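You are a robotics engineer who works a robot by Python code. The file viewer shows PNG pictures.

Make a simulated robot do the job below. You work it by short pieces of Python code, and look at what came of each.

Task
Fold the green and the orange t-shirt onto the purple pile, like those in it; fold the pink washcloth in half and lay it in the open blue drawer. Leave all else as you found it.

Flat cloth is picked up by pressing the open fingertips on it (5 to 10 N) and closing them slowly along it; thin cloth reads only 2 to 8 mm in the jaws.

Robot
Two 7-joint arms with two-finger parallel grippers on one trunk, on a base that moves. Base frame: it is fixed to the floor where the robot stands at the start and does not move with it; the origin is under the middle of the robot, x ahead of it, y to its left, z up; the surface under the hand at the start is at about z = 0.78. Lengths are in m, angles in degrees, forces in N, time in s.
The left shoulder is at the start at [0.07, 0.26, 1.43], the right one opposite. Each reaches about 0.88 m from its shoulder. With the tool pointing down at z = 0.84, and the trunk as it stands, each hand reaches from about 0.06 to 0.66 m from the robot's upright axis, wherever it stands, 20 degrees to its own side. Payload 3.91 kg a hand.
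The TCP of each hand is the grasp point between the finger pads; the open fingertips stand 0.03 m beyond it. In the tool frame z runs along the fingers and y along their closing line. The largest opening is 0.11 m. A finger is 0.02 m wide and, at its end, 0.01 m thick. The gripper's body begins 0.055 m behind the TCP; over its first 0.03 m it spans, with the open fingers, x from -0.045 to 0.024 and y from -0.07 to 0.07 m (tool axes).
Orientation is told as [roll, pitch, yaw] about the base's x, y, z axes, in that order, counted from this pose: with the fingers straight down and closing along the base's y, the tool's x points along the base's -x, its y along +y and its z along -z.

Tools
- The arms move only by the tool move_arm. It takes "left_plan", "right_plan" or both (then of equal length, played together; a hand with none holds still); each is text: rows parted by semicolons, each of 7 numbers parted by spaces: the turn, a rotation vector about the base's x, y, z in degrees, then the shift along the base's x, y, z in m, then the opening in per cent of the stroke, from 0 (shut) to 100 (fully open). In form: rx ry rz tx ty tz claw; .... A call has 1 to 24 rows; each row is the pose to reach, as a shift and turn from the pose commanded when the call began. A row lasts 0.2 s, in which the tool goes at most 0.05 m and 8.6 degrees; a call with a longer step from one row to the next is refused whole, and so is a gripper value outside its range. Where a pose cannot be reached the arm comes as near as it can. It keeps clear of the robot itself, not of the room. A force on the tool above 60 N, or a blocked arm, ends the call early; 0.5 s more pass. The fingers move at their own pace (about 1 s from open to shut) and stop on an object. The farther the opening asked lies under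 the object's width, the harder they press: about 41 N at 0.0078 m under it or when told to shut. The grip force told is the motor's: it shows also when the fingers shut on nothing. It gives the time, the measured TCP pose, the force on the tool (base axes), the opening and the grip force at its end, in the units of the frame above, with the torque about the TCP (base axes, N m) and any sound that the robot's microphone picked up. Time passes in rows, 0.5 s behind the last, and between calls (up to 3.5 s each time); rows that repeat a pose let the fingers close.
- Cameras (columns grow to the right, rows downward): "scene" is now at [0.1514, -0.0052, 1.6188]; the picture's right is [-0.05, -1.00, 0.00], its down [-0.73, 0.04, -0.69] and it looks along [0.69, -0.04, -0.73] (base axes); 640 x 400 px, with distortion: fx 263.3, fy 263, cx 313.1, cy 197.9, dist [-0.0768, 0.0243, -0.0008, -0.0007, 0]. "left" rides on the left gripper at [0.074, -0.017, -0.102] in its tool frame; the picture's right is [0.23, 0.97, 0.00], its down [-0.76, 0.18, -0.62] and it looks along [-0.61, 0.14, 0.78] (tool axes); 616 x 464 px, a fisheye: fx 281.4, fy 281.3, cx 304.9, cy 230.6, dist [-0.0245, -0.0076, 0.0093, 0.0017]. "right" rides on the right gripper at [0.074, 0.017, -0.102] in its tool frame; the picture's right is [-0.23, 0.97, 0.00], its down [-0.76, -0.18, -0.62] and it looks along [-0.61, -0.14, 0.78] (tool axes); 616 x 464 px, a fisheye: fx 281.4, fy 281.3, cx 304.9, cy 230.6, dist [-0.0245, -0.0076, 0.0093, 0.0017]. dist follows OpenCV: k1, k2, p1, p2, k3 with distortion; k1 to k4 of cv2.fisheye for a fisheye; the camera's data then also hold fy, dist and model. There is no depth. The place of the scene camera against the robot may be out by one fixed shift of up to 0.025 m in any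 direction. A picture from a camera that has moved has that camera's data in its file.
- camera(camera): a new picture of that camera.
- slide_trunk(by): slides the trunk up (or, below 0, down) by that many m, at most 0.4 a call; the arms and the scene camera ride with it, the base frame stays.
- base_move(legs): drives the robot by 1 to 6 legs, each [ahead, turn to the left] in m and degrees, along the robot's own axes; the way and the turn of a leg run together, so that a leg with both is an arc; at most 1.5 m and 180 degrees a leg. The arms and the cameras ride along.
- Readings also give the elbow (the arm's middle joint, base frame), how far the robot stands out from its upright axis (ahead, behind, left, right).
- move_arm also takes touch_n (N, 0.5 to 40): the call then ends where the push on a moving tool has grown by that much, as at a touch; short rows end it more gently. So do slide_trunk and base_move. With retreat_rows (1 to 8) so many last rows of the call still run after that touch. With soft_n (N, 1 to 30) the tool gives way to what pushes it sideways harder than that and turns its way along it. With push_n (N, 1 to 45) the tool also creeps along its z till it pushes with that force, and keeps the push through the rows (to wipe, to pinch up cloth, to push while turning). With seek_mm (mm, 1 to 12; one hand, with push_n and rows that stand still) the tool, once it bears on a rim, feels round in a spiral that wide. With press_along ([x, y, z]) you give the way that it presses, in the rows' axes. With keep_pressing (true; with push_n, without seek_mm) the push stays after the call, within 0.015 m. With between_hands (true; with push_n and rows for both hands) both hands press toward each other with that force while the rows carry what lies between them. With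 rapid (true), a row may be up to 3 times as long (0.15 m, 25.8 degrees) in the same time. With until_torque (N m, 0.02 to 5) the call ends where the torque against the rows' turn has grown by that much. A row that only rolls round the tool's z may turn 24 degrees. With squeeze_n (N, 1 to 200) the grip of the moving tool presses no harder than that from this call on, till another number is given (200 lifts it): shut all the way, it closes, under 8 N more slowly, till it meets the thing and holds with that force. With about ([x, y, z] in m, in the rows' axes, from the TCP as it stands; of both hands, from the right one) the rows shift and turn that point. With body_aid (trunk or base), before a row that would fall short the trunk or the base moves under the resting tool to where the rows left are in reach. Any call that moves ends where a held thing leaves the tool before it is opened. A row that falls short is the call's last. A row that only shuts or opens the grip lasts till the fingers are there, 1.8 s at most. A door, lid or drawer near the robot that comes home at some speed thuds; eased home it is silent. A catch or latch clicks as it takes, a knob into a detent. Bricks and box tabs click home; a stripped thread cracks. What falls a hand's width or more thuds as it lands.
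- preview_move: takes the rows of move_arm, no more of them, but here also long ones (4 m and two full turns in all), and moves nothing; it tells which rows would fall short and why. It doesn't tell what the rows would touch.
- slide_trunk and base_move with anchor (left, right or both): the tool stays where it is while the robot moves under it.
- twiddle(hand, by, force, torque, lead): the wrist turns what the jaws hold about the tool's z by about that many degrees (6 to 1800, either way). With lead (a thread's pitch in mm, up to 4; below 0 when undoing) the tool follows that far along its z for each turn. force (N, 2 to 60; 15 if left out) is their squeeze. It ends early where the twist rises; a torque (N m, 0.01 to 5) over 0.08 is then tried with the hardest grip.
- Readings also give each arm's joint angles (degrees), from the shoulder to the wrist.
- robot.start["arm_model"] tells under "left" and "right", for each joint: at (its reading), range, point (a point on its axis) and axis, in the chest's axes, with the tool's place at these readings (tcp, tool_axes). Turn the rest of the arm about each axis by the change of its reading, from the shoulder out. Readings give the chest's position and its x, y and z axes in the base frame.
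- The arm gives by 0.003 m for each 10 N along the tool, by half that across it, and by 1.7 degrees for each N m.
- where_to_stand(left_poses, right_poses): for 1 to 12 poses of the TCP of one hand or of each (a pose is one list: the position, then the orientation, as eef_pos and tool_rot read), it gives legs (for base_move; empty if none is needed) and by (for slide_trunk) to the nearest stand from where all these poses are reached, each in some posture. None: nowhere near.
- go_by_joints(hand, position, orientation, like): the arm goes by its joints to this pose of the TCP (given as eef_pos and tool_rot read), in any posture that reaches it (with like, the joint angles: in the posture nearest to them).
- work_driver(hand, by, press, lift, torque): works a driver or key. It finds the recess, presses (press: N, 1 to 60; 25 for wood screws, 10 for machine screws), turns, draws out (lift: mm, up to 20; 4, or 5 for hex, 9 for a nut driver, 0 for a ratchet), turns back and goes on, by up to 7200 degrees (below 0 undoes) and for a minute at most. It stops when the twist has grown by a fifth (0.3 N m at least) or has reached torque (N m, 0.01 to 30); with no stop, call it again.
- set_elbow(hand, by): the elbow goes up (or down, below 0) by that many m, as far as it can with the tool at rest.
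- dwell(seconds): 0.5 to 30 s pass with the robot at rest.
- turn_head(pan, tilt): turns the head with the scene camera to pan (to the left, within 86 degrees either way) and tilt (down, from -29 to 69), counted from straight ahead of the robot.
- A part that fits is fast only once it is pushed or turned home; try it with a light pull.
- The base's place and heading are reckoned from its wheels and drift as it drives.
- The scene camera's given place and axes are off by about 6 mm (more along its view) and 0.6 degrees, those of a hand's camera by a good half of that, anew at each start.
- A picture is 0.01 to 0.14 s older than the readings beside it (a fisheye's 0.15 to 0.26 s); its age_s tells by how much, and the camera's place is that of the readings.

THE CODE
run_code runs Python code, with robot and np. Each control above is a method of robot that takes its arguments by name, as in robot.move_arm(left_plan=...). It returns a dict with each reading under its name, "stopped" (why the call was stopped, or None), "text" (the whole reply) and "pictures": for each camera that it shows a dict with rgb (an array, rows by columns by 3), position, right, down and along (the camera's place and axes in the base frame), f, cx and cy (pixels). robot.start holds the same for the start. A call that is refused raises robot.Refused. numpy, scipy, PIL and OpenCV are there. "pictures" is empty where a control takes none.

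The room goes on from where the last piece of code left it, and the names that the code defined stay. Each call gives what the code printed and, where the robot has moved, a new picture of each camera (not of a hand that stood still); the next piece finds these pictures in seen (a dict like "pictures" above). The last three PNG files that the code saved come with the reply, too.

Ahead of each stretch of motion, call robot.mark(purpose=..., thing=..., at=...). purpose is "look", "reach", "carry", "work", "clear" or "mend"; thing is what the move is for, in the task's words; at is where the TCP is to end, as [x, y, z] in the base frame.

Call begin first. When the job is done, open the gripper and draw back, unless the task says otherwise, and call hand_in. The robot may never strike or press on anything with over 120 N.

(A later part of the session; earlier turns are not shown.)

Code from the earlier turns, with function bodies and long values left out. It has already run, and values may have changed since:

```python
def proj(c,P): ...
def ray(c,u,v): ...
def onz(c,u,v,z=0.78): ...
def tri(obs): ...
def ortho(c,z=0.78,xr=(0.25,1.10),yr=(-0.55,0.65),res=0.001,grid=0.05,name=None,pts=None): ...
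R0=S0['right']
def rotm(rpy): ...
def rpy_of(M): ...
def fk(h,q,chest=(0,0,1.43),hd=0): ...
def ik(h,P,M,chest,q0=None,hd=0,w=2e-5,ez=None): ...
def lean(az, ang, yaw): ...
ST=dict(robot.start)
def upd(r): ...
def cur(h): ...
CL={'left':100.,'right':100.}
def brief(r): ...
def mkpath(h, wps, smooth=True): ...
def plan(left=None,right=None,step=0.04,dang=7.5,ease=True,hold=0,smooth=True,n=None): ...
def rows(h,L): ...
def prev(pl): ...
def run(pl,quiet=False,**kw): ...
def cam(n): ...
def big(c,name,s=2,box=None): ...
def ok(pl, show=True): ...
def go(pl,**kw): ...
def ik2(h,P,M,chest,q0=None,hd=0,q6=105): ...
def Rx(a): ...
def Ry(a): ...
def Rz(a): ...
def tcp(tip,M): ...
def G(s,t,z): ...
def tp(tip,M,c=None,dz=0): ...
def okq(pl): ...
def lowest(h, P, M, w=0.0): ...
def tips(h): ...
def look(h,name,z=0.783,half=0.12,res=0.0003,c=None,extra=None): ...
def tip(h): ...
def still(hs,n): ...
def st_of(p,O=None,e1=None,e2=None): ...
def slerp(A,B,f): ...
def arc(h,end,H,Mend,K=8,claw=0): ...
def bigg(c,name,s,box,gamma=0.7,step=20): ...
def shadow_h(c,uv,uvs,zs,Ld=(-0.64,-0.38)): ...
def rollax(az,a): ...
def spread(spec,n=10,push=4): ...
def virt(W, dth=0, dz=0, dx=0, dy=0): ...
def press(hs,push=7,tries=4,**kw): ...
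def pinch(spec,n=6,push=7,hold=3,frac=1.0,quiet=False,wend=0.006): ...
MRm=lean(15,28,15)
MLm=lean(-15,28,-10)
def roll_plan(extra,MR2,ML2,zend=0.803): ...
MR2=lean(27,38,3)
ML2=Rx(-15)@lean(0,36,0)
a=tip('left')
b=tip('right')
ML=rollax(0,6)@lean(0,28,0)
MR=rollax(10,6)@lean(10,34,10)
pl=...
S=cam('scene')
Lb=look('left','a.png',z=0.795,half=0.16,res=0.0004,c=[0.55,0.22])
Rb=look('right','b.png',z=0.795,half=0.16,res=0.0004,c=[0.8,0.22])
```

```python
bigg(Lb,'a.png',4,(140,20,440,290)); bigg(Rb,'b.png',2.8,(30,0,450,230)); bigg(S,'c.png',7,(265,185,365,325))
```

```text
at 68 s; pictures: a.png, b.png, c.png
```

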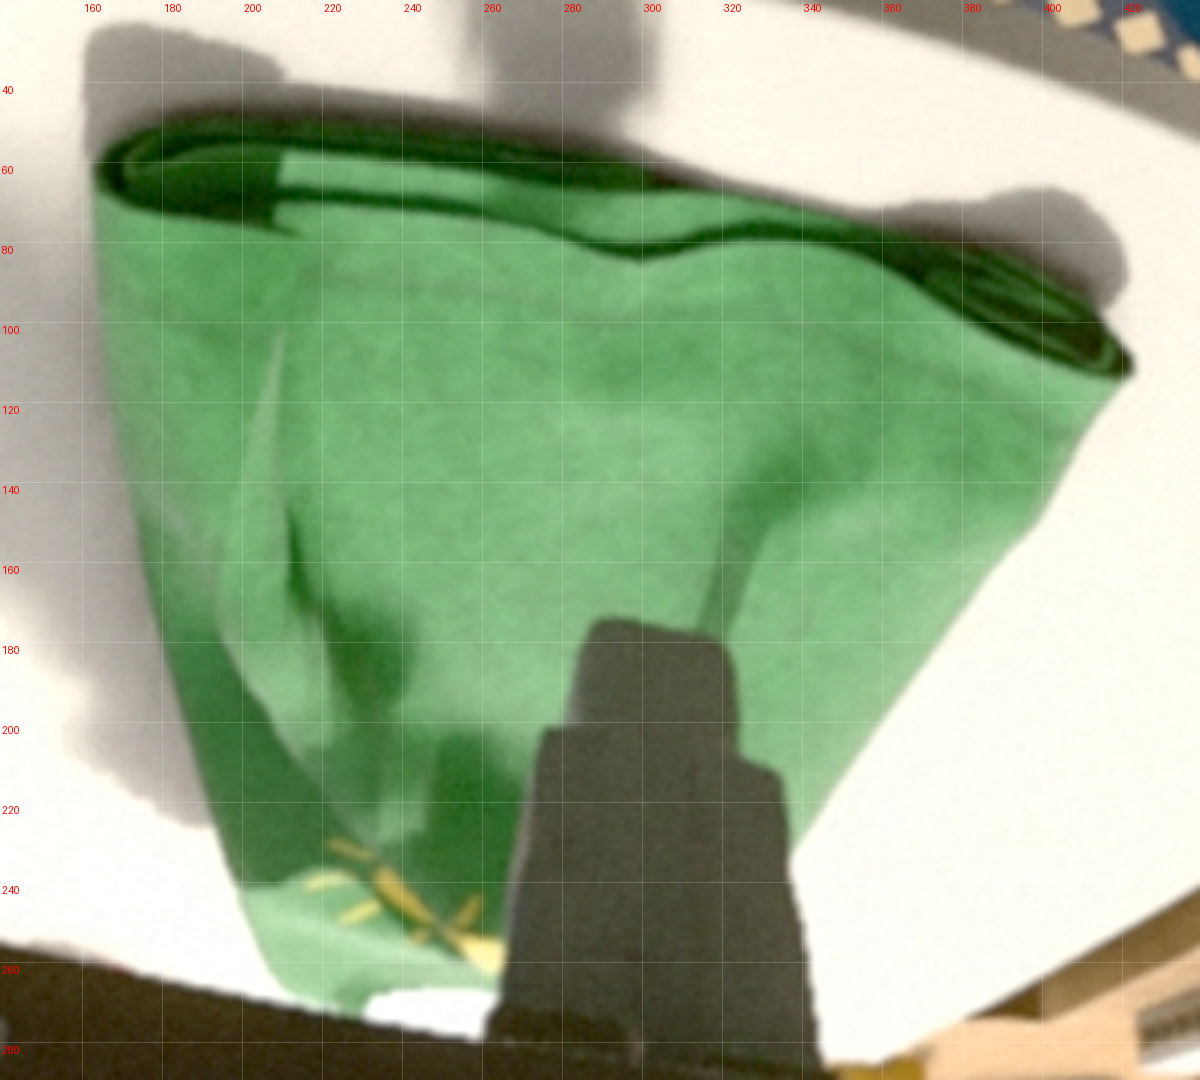

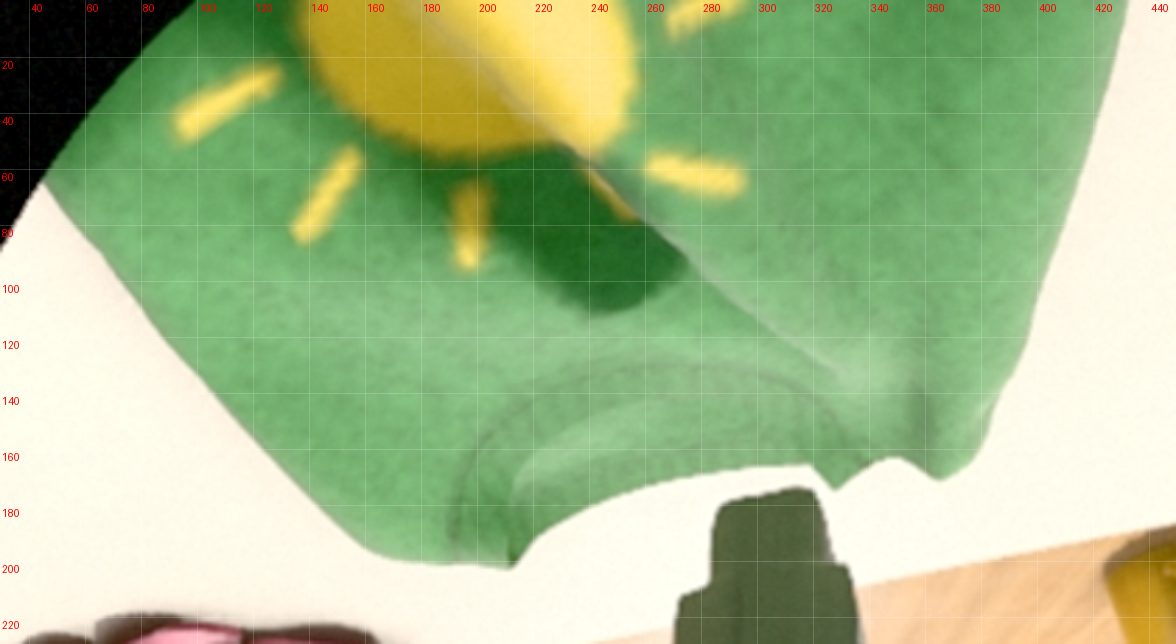

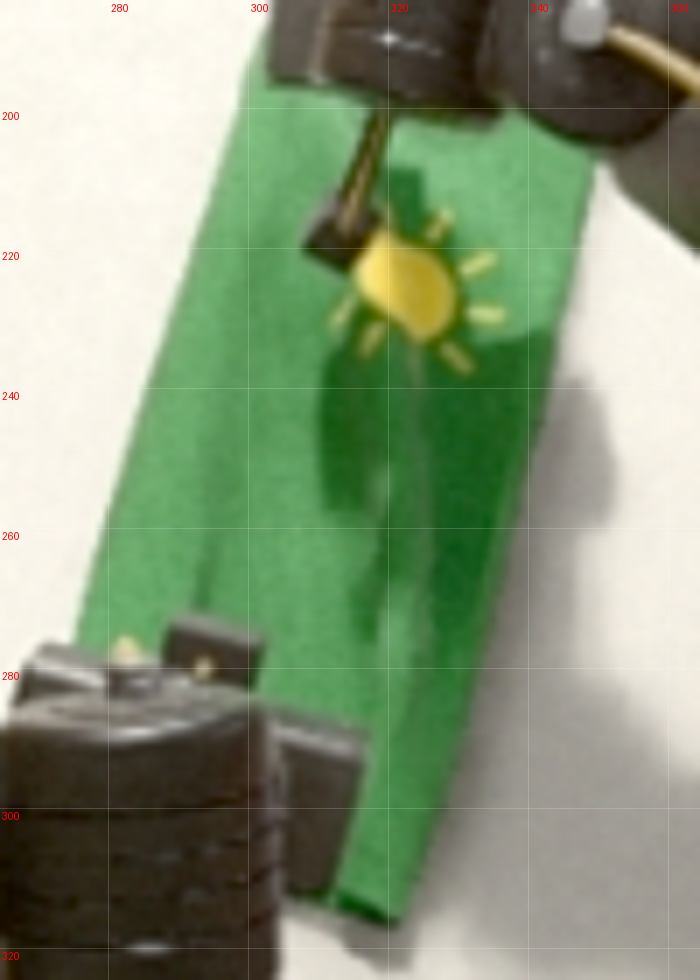

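```python
def MLh(a=14,t=0,d=0): return Rz(d)@Ry(-t)@Rx(-a)@rotm([0,0,-90])
def MRh(a=14,t=0,d=0): return Rz(d)@Ry(-t)@Rx(a)@rotm([0,0,90])
print(MLh(14,30)[:,2],MRh(14,30)[:,2])
for a_ in (12,18):
  Lw=[tp([0.60,0.28,0.86],slerp(cur('left')[1],MLh(a_),0.5),41),tp([0.668,0.272,0.83],MLh(a_),41),tp([0.668,0.272,0.787],MLh(a_),41),tp([0.668,0.277,0.85],MLh(a_,10),0),tp([0.668,0.279,0.94],MLh(a_,30),0)]
  Rw=[tp([0.74,0.14,0.86],slerp(cur('right')[1],MRh(a_),0.5),41),tp([0.668,0.143,0.83],MRh(a_),41),tp([0.668,0.143,0.787],MRh(a_),41),tp([0.668,0.138,0.85],MRh(a_,10),0),tp([0.668,0.136,0.94],MRh(a_,30),0)]
  print(a_,okq(plan(left=Lw,right=Rw)))
  for dth in (-43,-53,-63):
    for t_ in (25,40):
      L2=Lw[:2]+[tp([0.668,0.279,0.97],MLh(a_,30),0)]+virt([tp([0.67,-0.225,1.05],MLh(a_,35),0),tp([0.58,-0.225,0.93],MLh(a_,t_),0),tp([0.47,-0.225,0.835],MLh(a_,t_),0)],dth,-0.11)
      R2=Rw[:2]+[tp([0.668,0.136,0.97],MRh(a_,30),0)]+virt([tp([0.67,-0.365,1.05],MRh(a_,35),0),tp([0.58,-0.365,0.93],MRh(a_,t_),0),tp([0.47,-0.365,0.835],MRh(a_,t_),0)],dth,-0.11)
      print('  ',13+dth,t_,okq(plan(left=L2,right=R2)))
```

```text
[ 0.485 -0.242 -0.84 ] [ 0.485  0.242 -0.84 ]
12 left rows 13-15/19 the arm would meet the robot's body; short by 0.004 m and 3.0 degrees; another posture of 
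   -30 25 left rows 21-21/24 the arm would meet the robot's body; short by 0.01 m and 0.0 degrees; another posture of t
   -30 40 left rows 22-24/24 the arm would meet the robot's body; short by 0.008 m and 0.0 degrees; the last pose is in
   -40 25 left rows 9-18/24 the arm would meet the robot's body; short by 0.005 m and 3.0 degrees; another posture of 
   -40 40 left rows 9-23/24 the arm would meet the robot's body; short by 0.005 m and 4.0 degrees; another posture of 
   -50 25 left rows 9-24/24 the arm would meet the robot's body; short by 0.009 m and 6.0 degrees; another posture of 
   -50 40 left rows 9-24/24 the arm would meet the robot's body; short by 0.009 m and 7.0 degrees; another posture of 
18 left rows 11-15/19 the arm would meet the robot's body; short by 0.007 m and 4.0 degrees; another posture of 
   -30 25 left rows 8-20/24 the arm would meet the robot's body; short by 0.007 m and 3.0 degrees; another posture of 
   -30 40 left rows 8-22/24 the arm would meet the robot's body; short by 0.008 m and 3.0 degrees; another posture of 
   -40 25 left rows 8-9/24 the arm would meet the robot's body; short by 0.015 m and 7.0 degrees; another posture of 
   -40 40 left rows 8-24/24 the arm would meet the robot's body; short by 0.016 m and 7.0 degrees; another posture of 
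   -50 25 left rows 7-9/24 the arm would meet the robot's body; short by 0.009 m and 4.0 degrees; another posture of 
   -50 40 left rows 7-9/24 the arm would meet the robot's body; short by 0.009 m and 4.0 degrees; another posture of
at 68 s; pictures: scene
```

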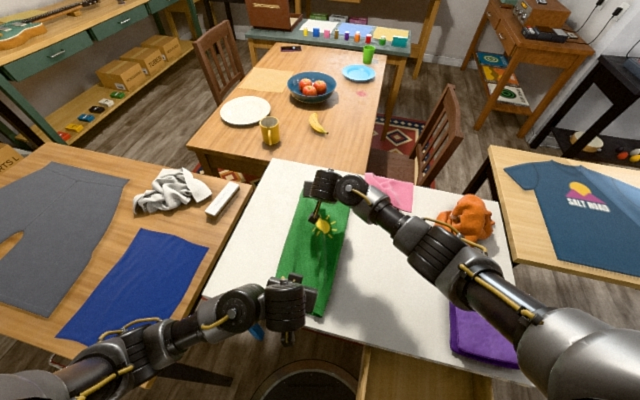

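```python
for dz in (-0.04,-0.07):
 for a_ in (12,18):
  Lw=[tp([0.60,0.28,0.88],Rx(-5)@lean(0,22,-40),41),tp([0.668,0.272,0.83],MLh(a_),41),tp([0.668,0.272,0.787],MLh(a_),41),tp([0.668,0.277,0.85],MLh(a_,10),0),tp([0.668,0.279,0.96],MLh(a_,32),0)]
  Rw=[tp([0.74,0.14,0.88],slerp(cur('right')[1],MRh(a_),0.5),41),tp([0.668,0.143,0.83],MRh(a_),41),tp([0.668,0.143,0.787],MRh(a_),41),tp([0.668,0.138,0.85],MRh(a_,10),0),tp([0.668,0.136,0.96],MRh(a_,32),0)]
  print(dz,a_,okq(plan(left=virt(Lw,0,dz),right=virt(Rw,0,dz))))
for hd in (-30,-38,-46):
  print('heading',hd)
  for P,t_ in (([0.67,-0.295,1.05],35),([0.58,-0.295,0.93],30),([0.47,-0.295,0.835],25),([0.47,-0.295,0.835],40)):
    for h,dy,M in(('left',0.07,MLh(14,t_)),('right',-0.07,MRh(14,t_))):
        q,e,an,pts=ik2(h,tcp(np.array(P)+[0,dy,0],M),M,np.array([0.15,0.09,1.43]),hd=hd,q6=97)
        print('   ',h,P,t_,'err %.3f %.1f'%(e,an),q.round(),pts[3])
```

```text
-0.04 12 left rows 10-19/20 the arm would meet the robot's body; short by 0.015 m and 7.0 degrees; another posture of 
-0.04 18 left rows 9-20/20 the arm would meet the robot's body; short by 0.007 m and 4.0 degrees; another posture of 
-0.07 12 OK
-0.07 18 OK
heading -30
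    left [0.67, -0.295, 1.05] 35 err 0.000 0.0 [ 39.  -1. -53.  88. -19. -93.   6.] [0.546 0.127 1.15 ]
    right [0.67, -0.295, 1.05] 35 err 0.000 0.0 [ 45. -12.  40.  64. -83. -88. -68.] [ 0.354 -0.257  1.182]
    left [0.58, -0.295, 0.93] 30 err 0.000 0.0 [ 35.  -1. -71.  80.  -6. -84.  12.] [0.515 0.136 1.125]
    right [0.58, -0.295, 0.93] 30 err 0.000 0.0 [ 29.  11.  -0.  69. -77. -51. -47.] [ 0.224 -0.335  1.12 ]
    left [0.47, -0.295, 0.835] 25 err 0.000 0.0 [ 28.  -8. -83.  68.   7. -75.  14.] [0.451 0.121 1.103]
    right [0.47, -0.295, 0.835] 25 err 0.000 0.0 [ 15.  17.  -2.  73. -70. -45. -54.] [ 0.132 -0.329  1.089]
    left [0.47, -0.295, 0.835] 40 err 0.000 0.0 [  34.  -13. -106.   61.   12.  -81.   27.] [0.455 0.083 1.127]
    right [0.47, -0.295, 0.835] 40 err 0.000 0.0 [  7.  21.  -4.  77. -56. -27. -65.] [ 0.079 -0.323  1.082]
heading -38
    left [0.67, -0.295, 1.05] 35 err 0.001 0.5 [ 37.   8. -54.  97.  -2. -97.  -4.] [0.573 0.128 1.138]
    right [0.67, -0.295, 1.05] 35 err 0.000 0.0 [ 49.  -3.  -1.  52. -73. -58. -53.] [ 0.296 -0.332  1.205]
    left [0.58, -0.295, 0.93] 30 err 0.000 0.0 [ 33.   6. -67.  88.  -8. -88.  18.] [0.542 0.131 1.117]
    right [0.58, -0.295, 0.93] 30 err 0.000 0.0 [ 35.   4.  -6.  59. -70. -52. -57.] [ 0.22  -0.326  1.139]
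    left [0.47, -0.295, 0.835] 25 err 0.000 0.0 [ 28.  -1. -82.  75.   7. -79.  19.] [0.484 0.113 1.097]
    right [0.47, -0.295, 0.835] 25 err 0.000 0.0 [ 22.  12.  -9.  64. -67. -47. -61.] [ 0.134 -0.319  1.098]
    left [0.47, -0.295, 0.835] 40 err 0.000 0.0 [  36.   -6. -104.   68.    9.  -86.   34.] [0.489 0.066 1.123]
    right [0.47, -0.295, 0.835] 40 err 0.000 0.0 [ 15.  16. -11.  69. -57. -29. -70.] [ 0.084 -0.312  1.086]
heading -46
    left [0.67, -0.295, 1.05] 35 err 0.007 3.2 [ 32.  17. -49. 105.  -0. -97.  -3.] [0.597 0.132 1.128]
    right [0.67, -0.295, 1.05] 35 err 0.000 0.0 [ 54. -11.  -5.  38. -60. -56. -68.] [ 0.285 -0.32   1.238]
    left [0.58, -0.295, 0.93] 30 err 0.000 0.0 [ 29.  14. -62.  95. -11. -92.  23.] [0.567 0.124 1.111]
    right [0.58, -0.295, 0.93] 30 err 0.000 0.0 [ 41.  -3. -12.  46. -62. -51. -67.] [ 0.218 -0.317  1.165]
    left [0.47, -0.295, 0.835] 25 err 0.000 0.0 [ 27.   6. -80.  82.   6. -83.  25.] [0.516 0.1   1.094]
    right [0.47, -0.295, 0.835] 25 err 0.000 0.0 [ 29.   5. -15.  53. -62. -47. -68.] [ 0.138 -0.311  1.115]
    left [0.47, -0.295, 0.835] 40 err 0.000 0.0 [  36.    1. -101.   75.    5.  -91.   42.] [0.519 0.045 1.121]
    right [0.47, -0.295, 0.835] 40 err 0.000 0.0 [ 23.  10. -16.  59. -56. -29. -75.] [ 0.092 -0.303  1.096]
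at 68 s; pictures: scene
```

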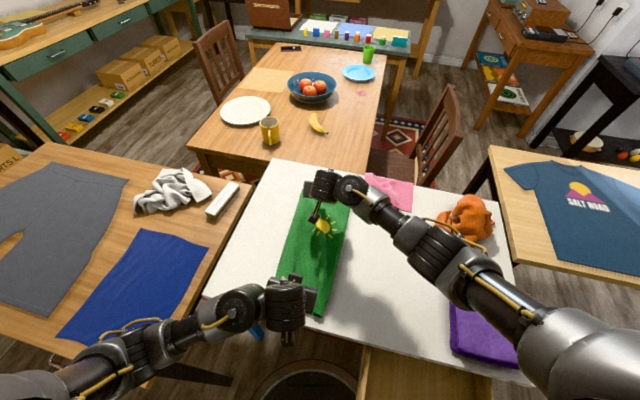

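```python
robot.mark(purpose="reach",thing="green t-shirt, both side edges at the half line",at=tcp([0.668,0.143,0.787],MRh()).tolist())
r=upd(robot.slide_trunk(by=0.07))
Lw=[tp([0.60,0.275,0.885],Rx(-5)@lean(0,22,-40),30),tp([0.668,0.272,0.835],MLh(14),41)]
Rw=[tp([0.74,0.15,0.885],slerp(cur('right')[1],MRh(14),0.5),30),tp([0.668,0.143,0.835],MRh(14),41)]
r=go(plan(left=Lw,right=Rw))
Lb=look('left','a.png',z=0.79,half=0.26,res=0.0006,c=[0.67,0.21]); Rb=look('right','b.png',z=0.79,half=0.26,res=0.0006,c=[0.67,0.21])
S=cam('scene'); ortho(S,z=0.79,name='c.png',xr=(0.4,1.0),yr=(-0.15,0.5),res=0.0007)
```

```text
t 73.4 stopped: None
  left [0.6676, 0.28, 0.8642] [0.2, -14.2, -90.3] F [-0.2, 0.7, 0.0] w 0.0458 gf 0.0 q [35.3, -6.3, -3.6, 48.6, -69.4, -78.1, -27.9] el [0.405, 0.372, 1.102]
  right [0.6684, 0.1361, 0.8648] [0.1, -14.0, 89.7] F [0.2, 0.0, -0.6] w 0.0452 gf 0.0 q [44.0, 12.3, -57.5, 67.7, -72.1, -38.7, 43.9] el [0.556, -0.139, 1.132]
  > left joints allow a turn about the tool's z of: [240.0, -60.0]
  > right joints allow a turn about the tool's z of: [180.0, -260.0]
  chest [0.1508, 0.09, 1.3905] base [0.1522, 0.0916, 13.0]
at 73 s; pictures: scene, right, left, a.png, b.png, c.png
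```

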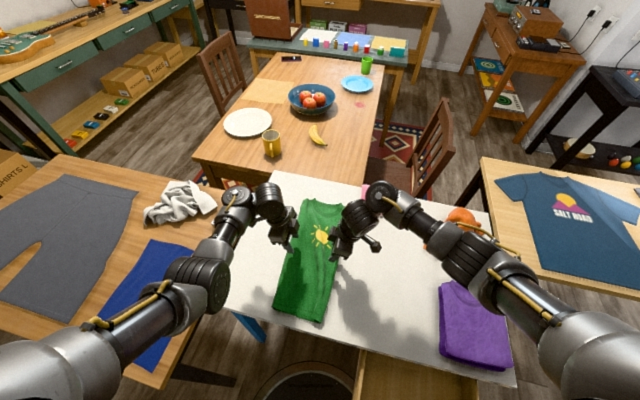

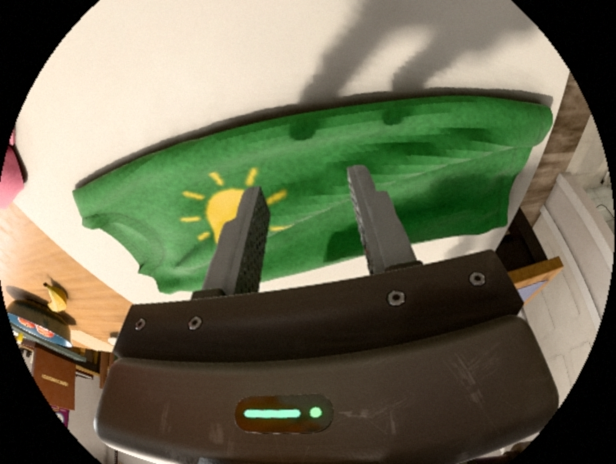

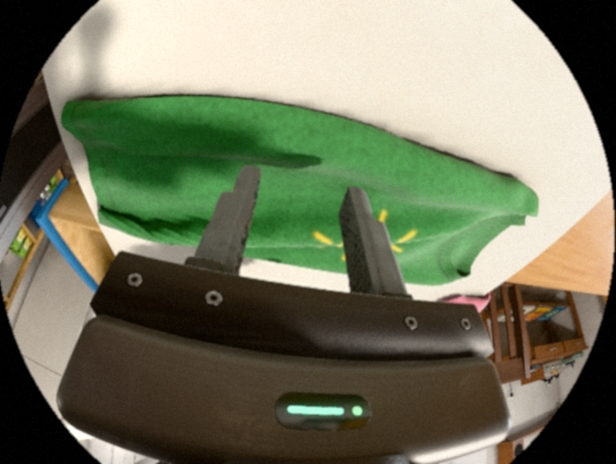

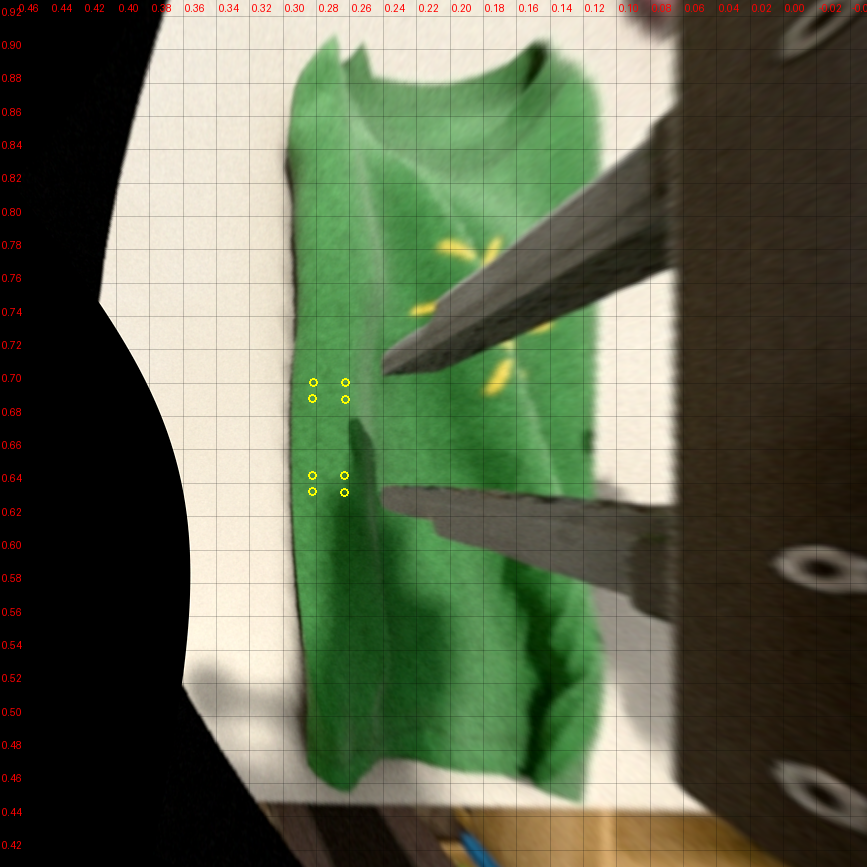

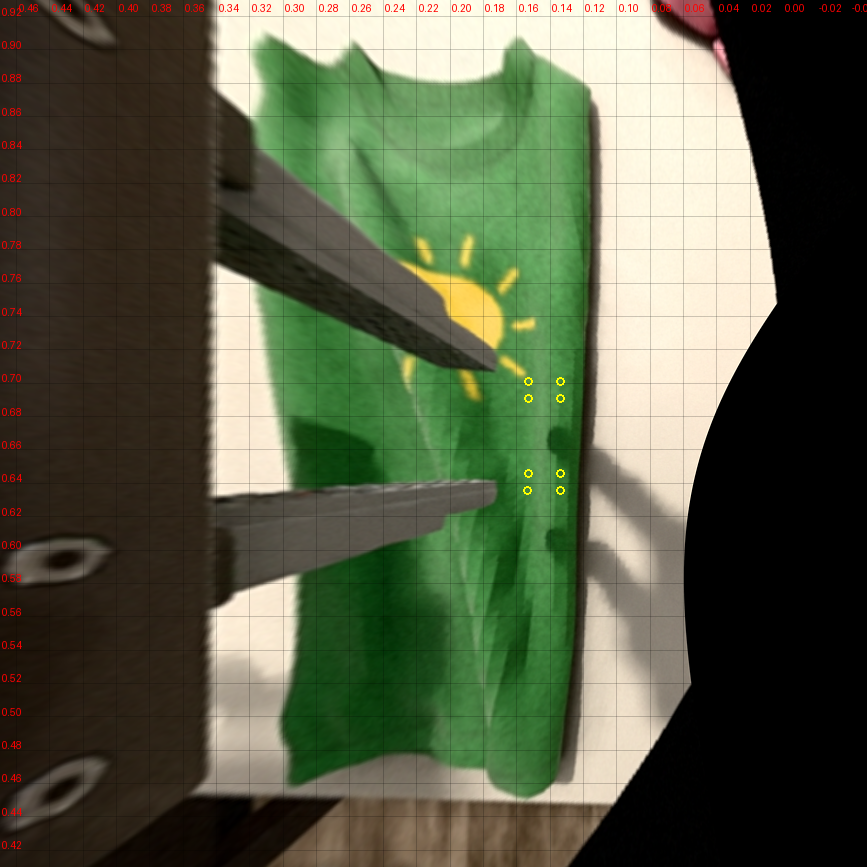

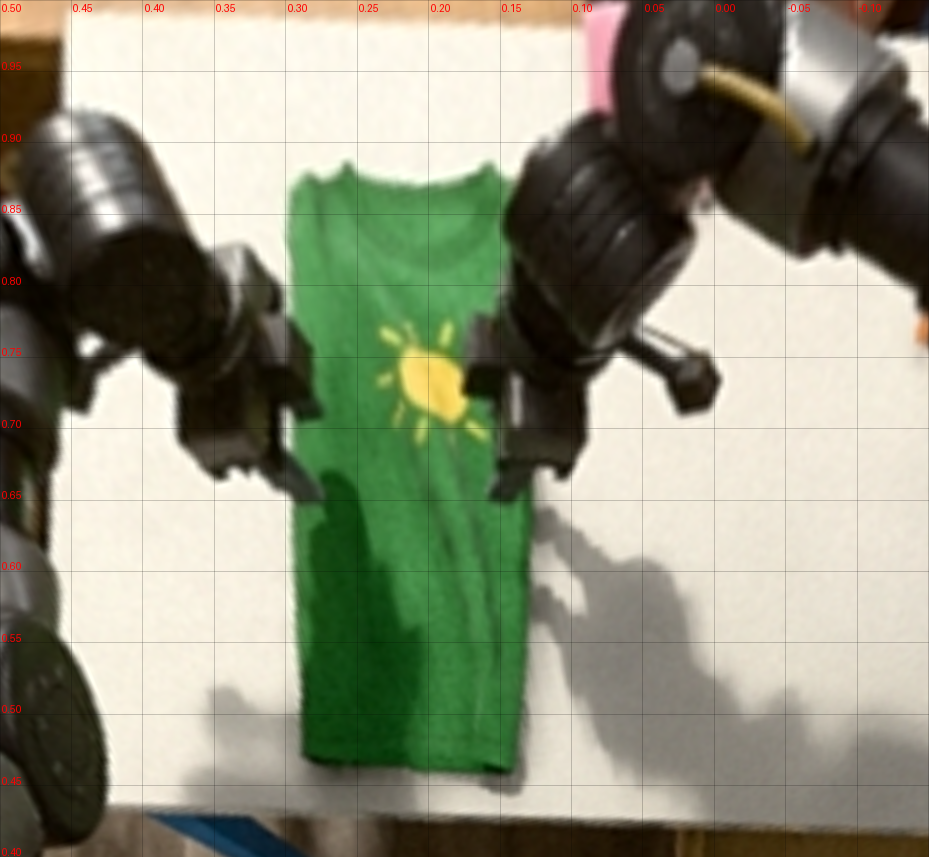

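```python
def pinch(spec,n=7,push=7,frac=1.0,wmid=0.014,quiet=False):
    pl={}; fin={}
    for h,s in spec.items():
        p,M=cur(h); w=ST[h+'_grip_width']; d=M[:,1].copy(); d[2]=0; d/=np.linalg.norm(d)
        pl[h]=[(p+s*frac*d*(w-wmid)/2*(i+1)/n,M,CL[h]+(wmid/0.0011-CL[h])*(i+1)/n) for i in range(n)]
        fin[h]=s*frac*d*(wmid-0.005)/2
    r=run(pl,push_n=push,press_along=[0,0,-1],quiet=True)
    if r['stopped']: brief(r); return r
    return run({h:[(cur(h)[0]+fin[h],cur(h)[1],0)]*2 for h in spec},quiet=quiet)
r=go(plan(left=[tp([0.671,0.270,0.786],MLh(14))],right=[tp([0.671,0.146,0.786],MRh(14))],step=0.014),quiet=True)
r=press(('left','right'),push=8)
robot.mark(purpose="work",thing="green t-shirt, pinch at the half line",at=cur('right')[0].tolist())
r=pinch({'left':0,'right':0},push=8)
bigg(cam('right'),'a.png',4,(160,40,460,280)); bigg(cam('left'),'b.png',4,(160,40,460,280))
```

```text
press 1 [(array([0.672, 0.269, 0.787]), [-0.1, 0.8, 8.7]), (array([0.67 , 0.146, 0.786]), [0.8, -0.8, 7.0])]
t 80.2 stopped: stopped in row 7 (left hand): the held thing left the tool; the commanded pose is now the measured one
  left [0.6729, 0.2766, 0.8165] [0.2, -13.8, -89.9] F [-1.0, -0.2, 3.7] w 0.0133 gf 2.6 q [36.9, -4.6, -14.4, 38.4, -52.4, -65.9, -38.9] el [0.411, 0.379, 1.107]
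  right [0.6706, 0.139, 0.8159] [-0.1, -14.1, 90.4] F [-0.4, -0.4, 2.7] w 0.0135 gf 1.8 q [42.5, 10.1, -60.7, 57.5, -61.3, -35.5, 32.6] el [0.546, -0.125, 1.122]
  > left joints allow a turn about the tool's z of: [230.0, -90.0]
  > right joints allow a turn about the tool's z of: [200.0, -260.0]
  > stopped in row 7 (left hand): the held thing left the tool; the commanded pose is now the measured one
  chest [0.15, 0.0895, 1.3904] base [0.1522, 0.0916, 13.0]
at 80 s; pictures: scene, right, left, a.png, b.png
```

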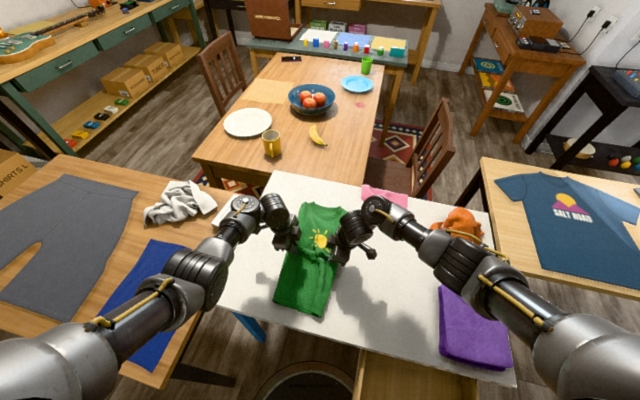

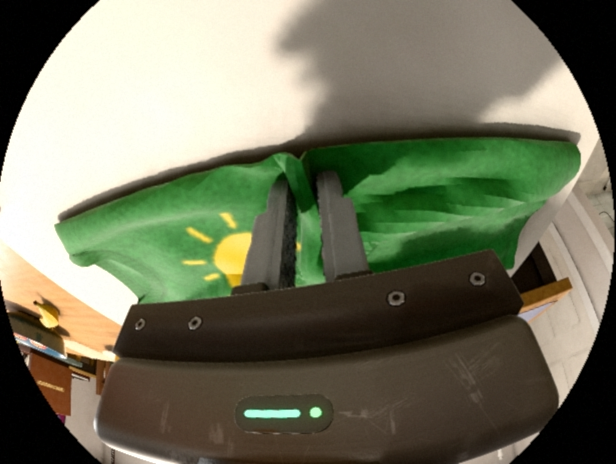

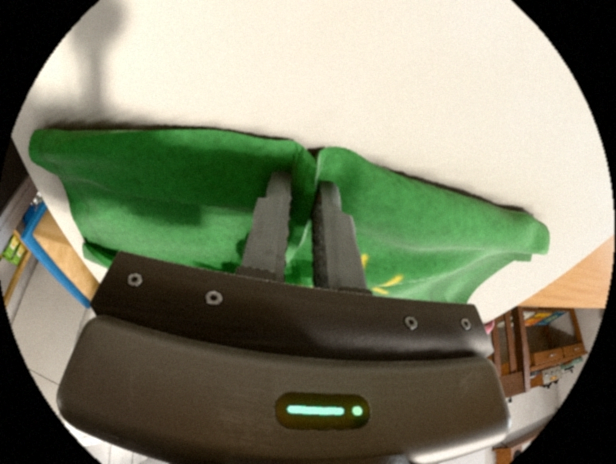

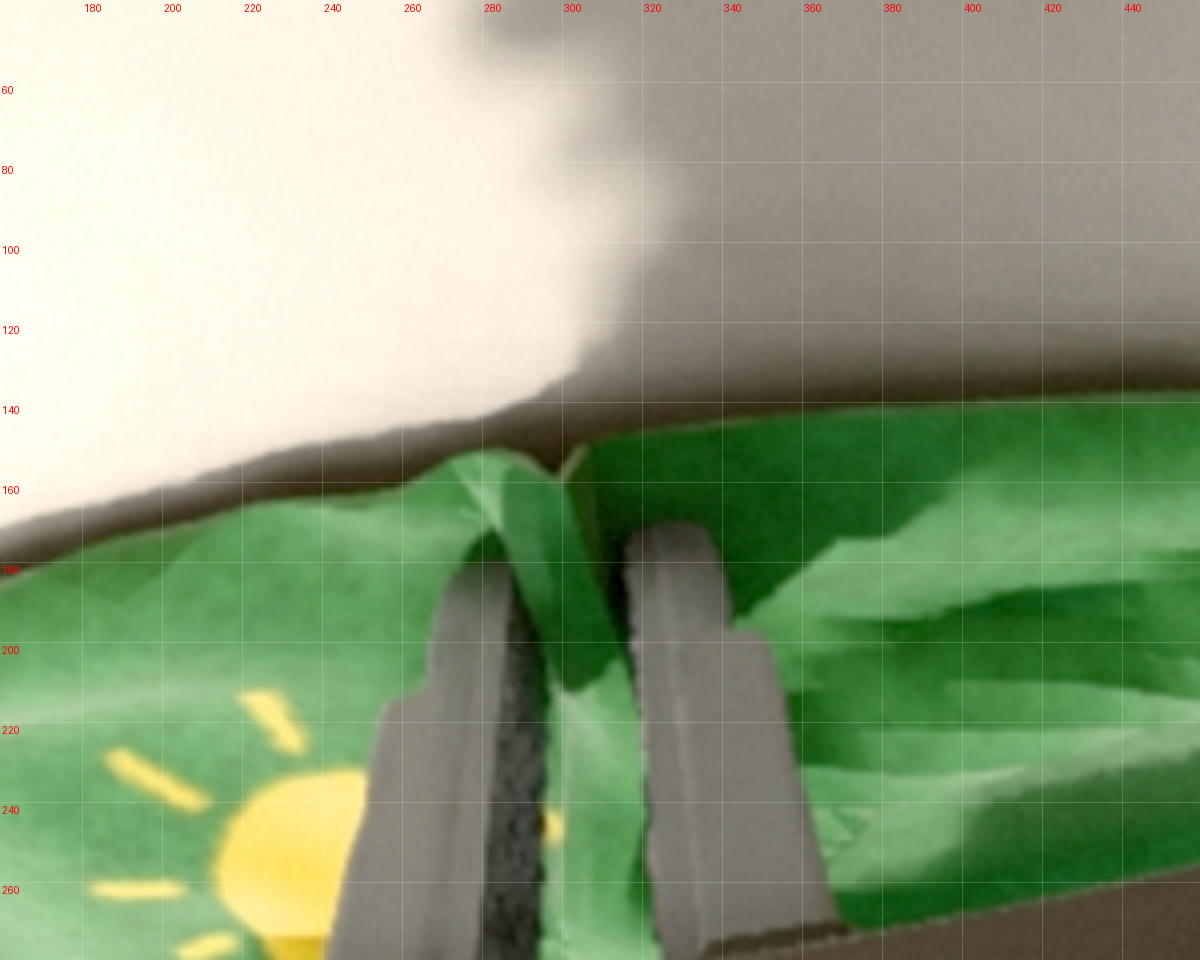

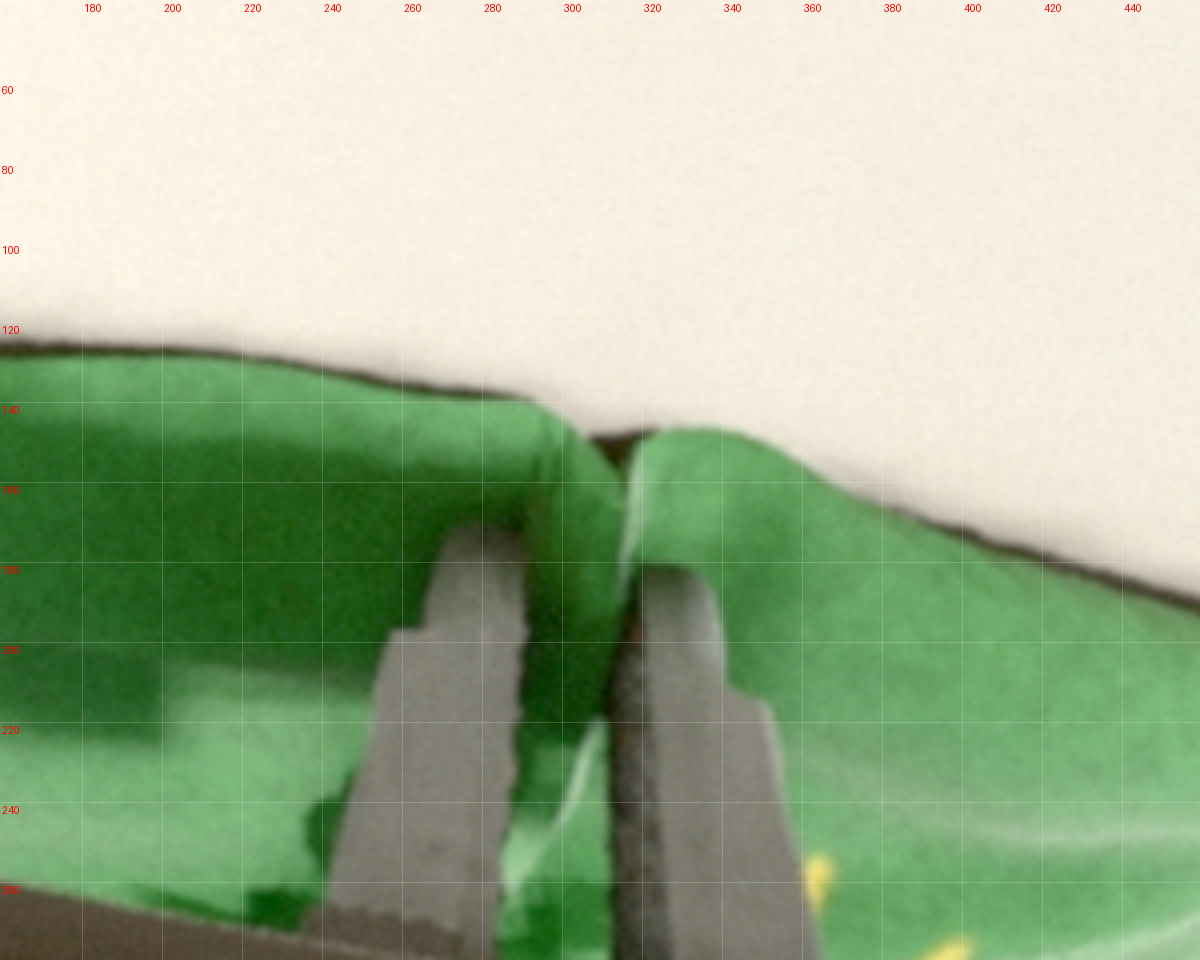

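```python
r=run({h:[(cur(h)[0],cur(h)[1],0)]*2 for h in('left','right')})
```

```text
t 81.0 stopped: None
  left [0.673, 0.2764, 0.8168] [0.3, -13.9, -89.9] F [-0.5, 0.0, 2.8] w 0.007 gf 40.8 q [36.8, -4.5, -14.4, 38.6, -52.3, -65.9, -38.9] el [0.411, 0.379, 1.107]
  right [0.6709, 0.1392, 0.8162] [-0.1, -14.2, 90.4] F [-0.4, -0.3, 3.3] w 0.0062 gf 41.2 q [42.5, 10.0, -60.7, 57.4, -61.3, -35.3, 32.5] el [0.546, -0.125, 1.123]
  > left joints allow a turn about the tool's z of: [230.0, -90.0]
  > right joints allow a turn about the tool's z of: [200.0, -260.0]
  chest [0.1499, 0.0896, 1.3905] base [0.1522, 0.0916, 13.0]
at 81 s; pictures: scene, right, left
```

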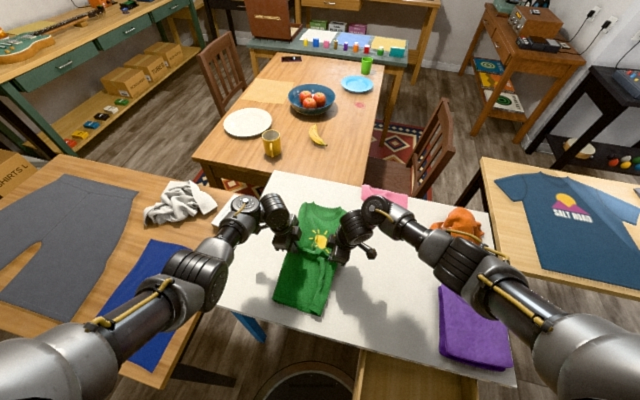

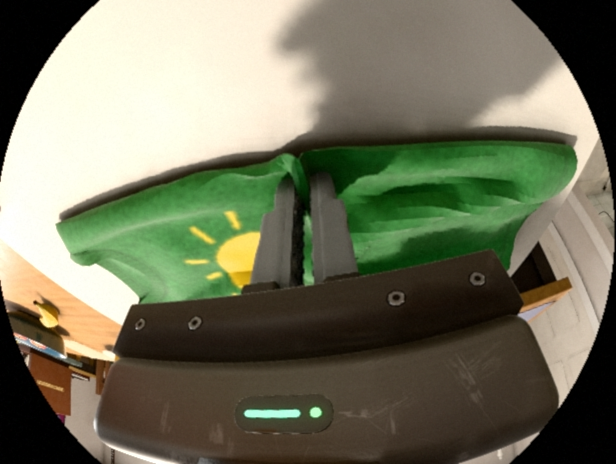

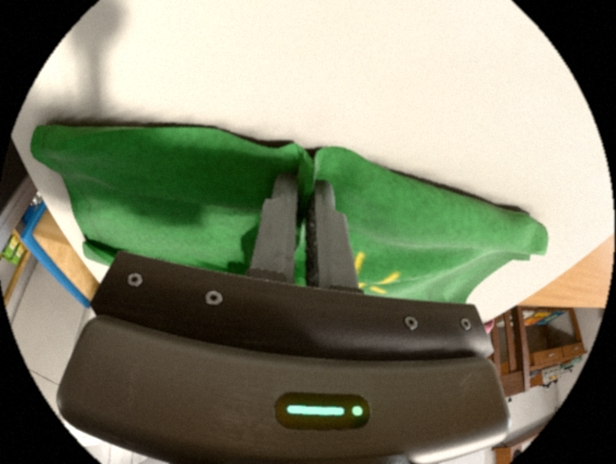

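```python
a=tip('left'); b=tip('right')
robot.mark(purpose="carry",thing="green t-shirt onto the purple pile",at=tcp([0.47,-0.36,0.835],MRh(14,30)).tolist())
pl=plan(left=[tp(a+[0,0.003,0.06],MLh(14,8),0),tp(a+[0.012,0.006,0.15],MLh(14,26),0),tp(a+[0.03,0.006,0.23],MLh(14,42),0)],
        right=[tp(b+[0,-0.003,0.06],MRh(14,8),0),tp(b+[0.012,-0.006,0.15],MRh(14,26),0),tp(b+[0.03,-0.006,0.23],MRh(14,42),0)],step=0.03,dang=6)
r=go(pl,quiet=True)
r=upd(robot.slide_trunk(by=0.039)); brief(r)
bigg(cam('right'),'a.png',2,(0,0,616,300)); bigg(cam('left'),'b.png',2,(0,0,616,300)); bigg(cam('scene'),'c.png',5,(220,120,420,320))
```

```text
t 86.0 stopped: None
  left [0.6841, 0.2824, 1.0755] [42.3, -10.2, -99.5] F [0.2, -1.3, -0.2] w 0.0065 gf 41.3 q [42.5, 23.2, -51.3, 105.2, -58.1, -53.9, 12.9] el [0.379, 0.541, 1.18]
  right [0.682, 0.1338, 1.0752] [-42.8, -10.3, 99.5] F [-0.6, 1.4, -0.2] w 0.0057 gf 41.1 q [73.0, 14.6, -97.7, 110.8, -83.4, -63.5, 103.2] el [0.64, -0.13, 1.317]
  chest [0.1516, 0.09, 1.4301] base [0.1522, 0.0916, 13.0]
at 87 s; pictures: scene, right, left, a.png, b.png, c.png
```

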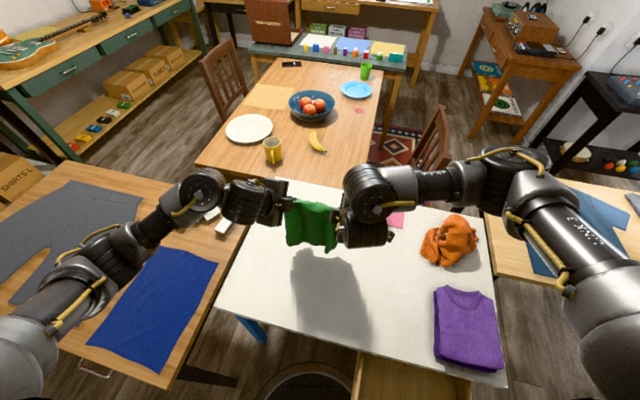

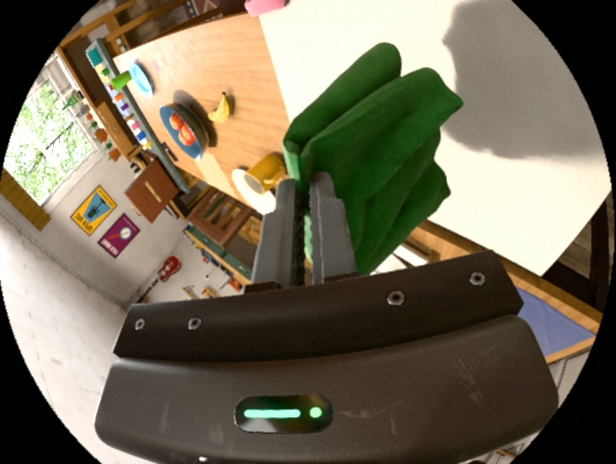

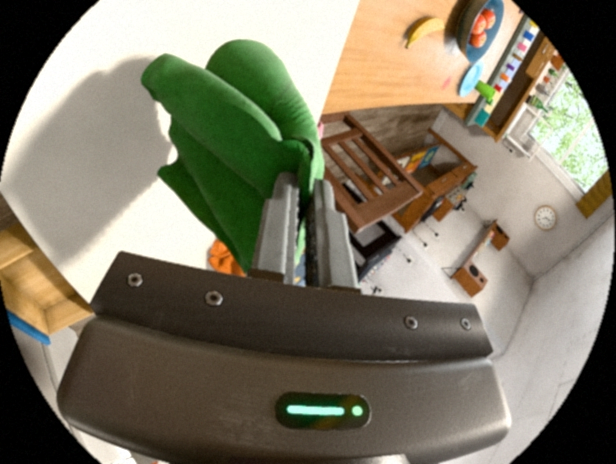

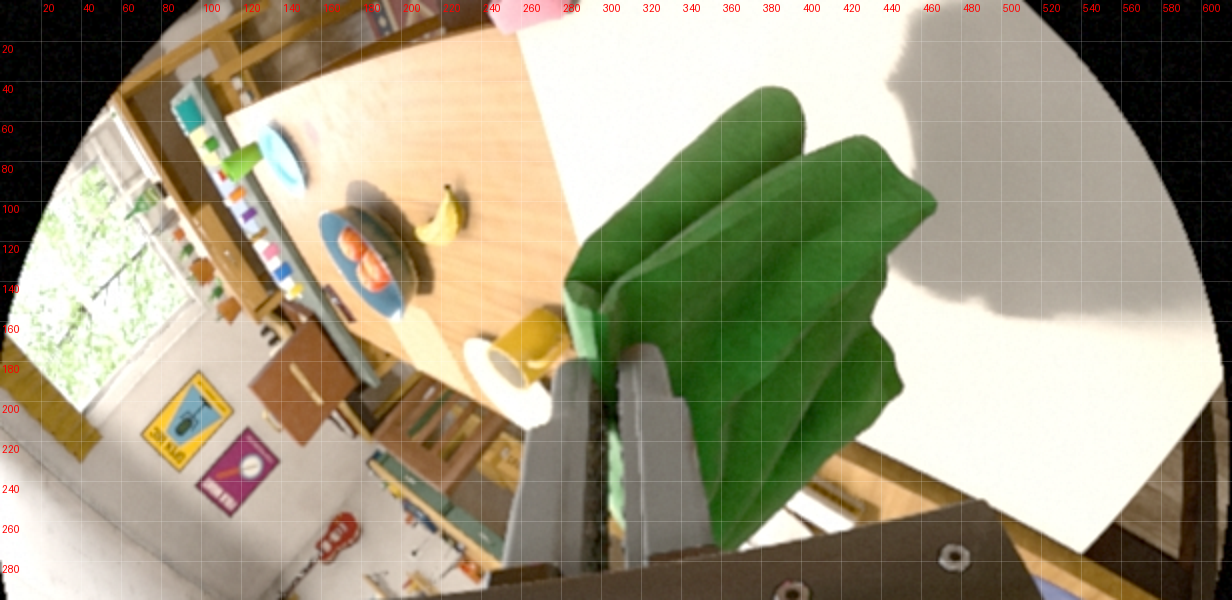

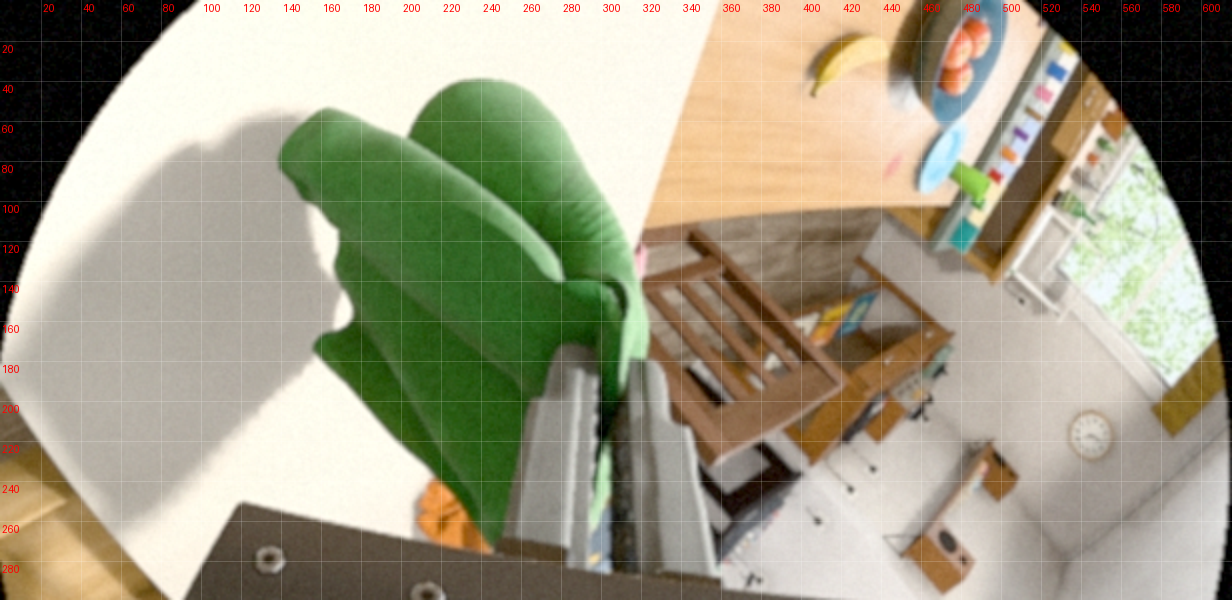

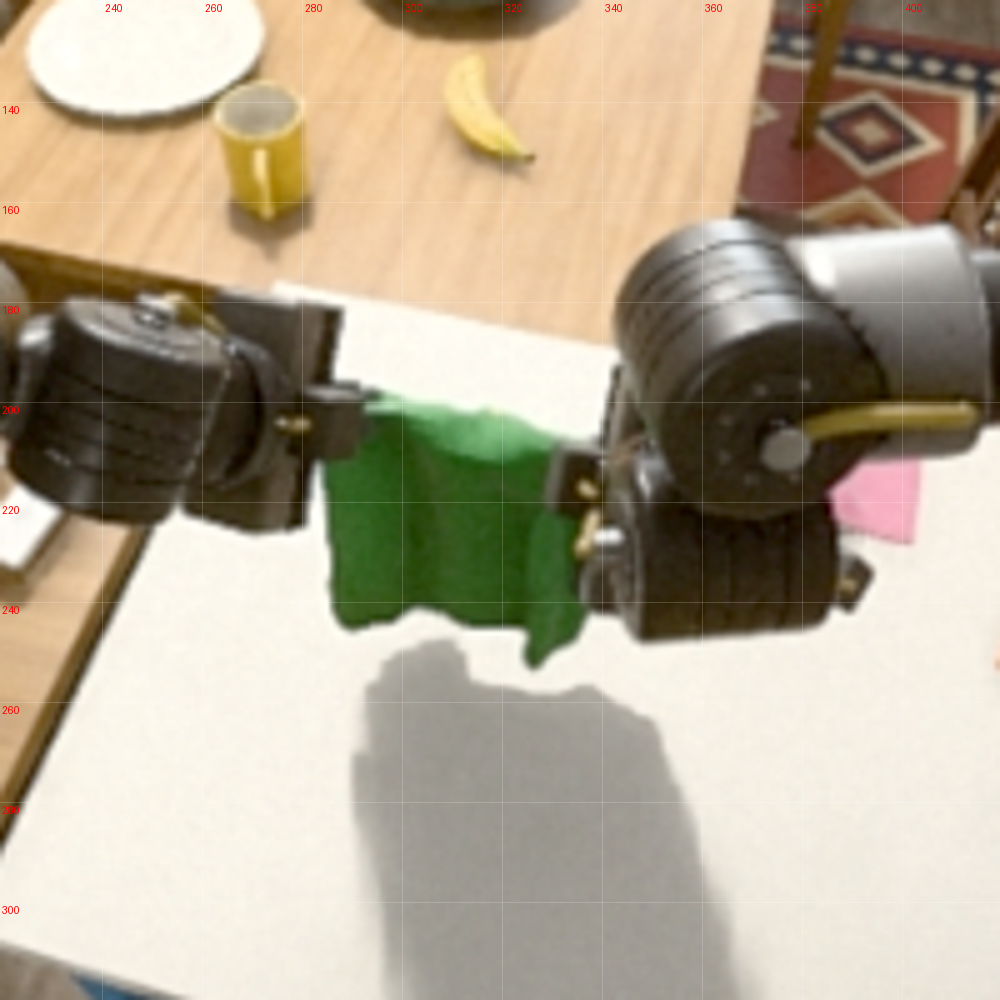

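```python
Sp=cam('scene')
ortho(R0,z=0.809,xr=(0.38,0.76),yr=(-0.48,-0.10),res=0.0005,grid=0.02,name='a.png')
ortho(Sp,z=0.809,xr=(0.38,0.76),yr=(-0.48,-0.10),res=0.0005,grid=0.02,name='b.png')
r=upd(robot.base_move(legs=[[0,-48]])); brief(r)
Sq=cam('scene'); ortho(Sq,z=0.809,xr=(0.38,0.76),yr=(-0.48,-0.10),res=0.0005,grid=0.02,name='c.png')
```

```text
t 90.5 stopped: None
  left [0.6466, -0.1847, 1.0767] [42.4, -10.2, -148.2] F [-0.8, -0.5, -0.5] w 0.0062 gf 41.5 q [42.5, 23.3, -51.2, 105.4, -58.2, -53.9, 13.0] el [0.641, 0.215, 1.18]
  right [0.5331, -0.2816, 1.0764] [-42.8, -10.1, 50.4] F [0.5, 1.2, -0.3] w 0.0057 gf 40.9 q [73.1, 14.2, -97.7, 110.6, -84.6, -63.3, 104.5] el [0.309, -0.422, 1.317]
  chest [0.1505, 0.0892, 1.4301] base [0.153, 0.0902, -35.6]
at 91 s; pictures: scene, right, left, a.png, b.png, c.png
```

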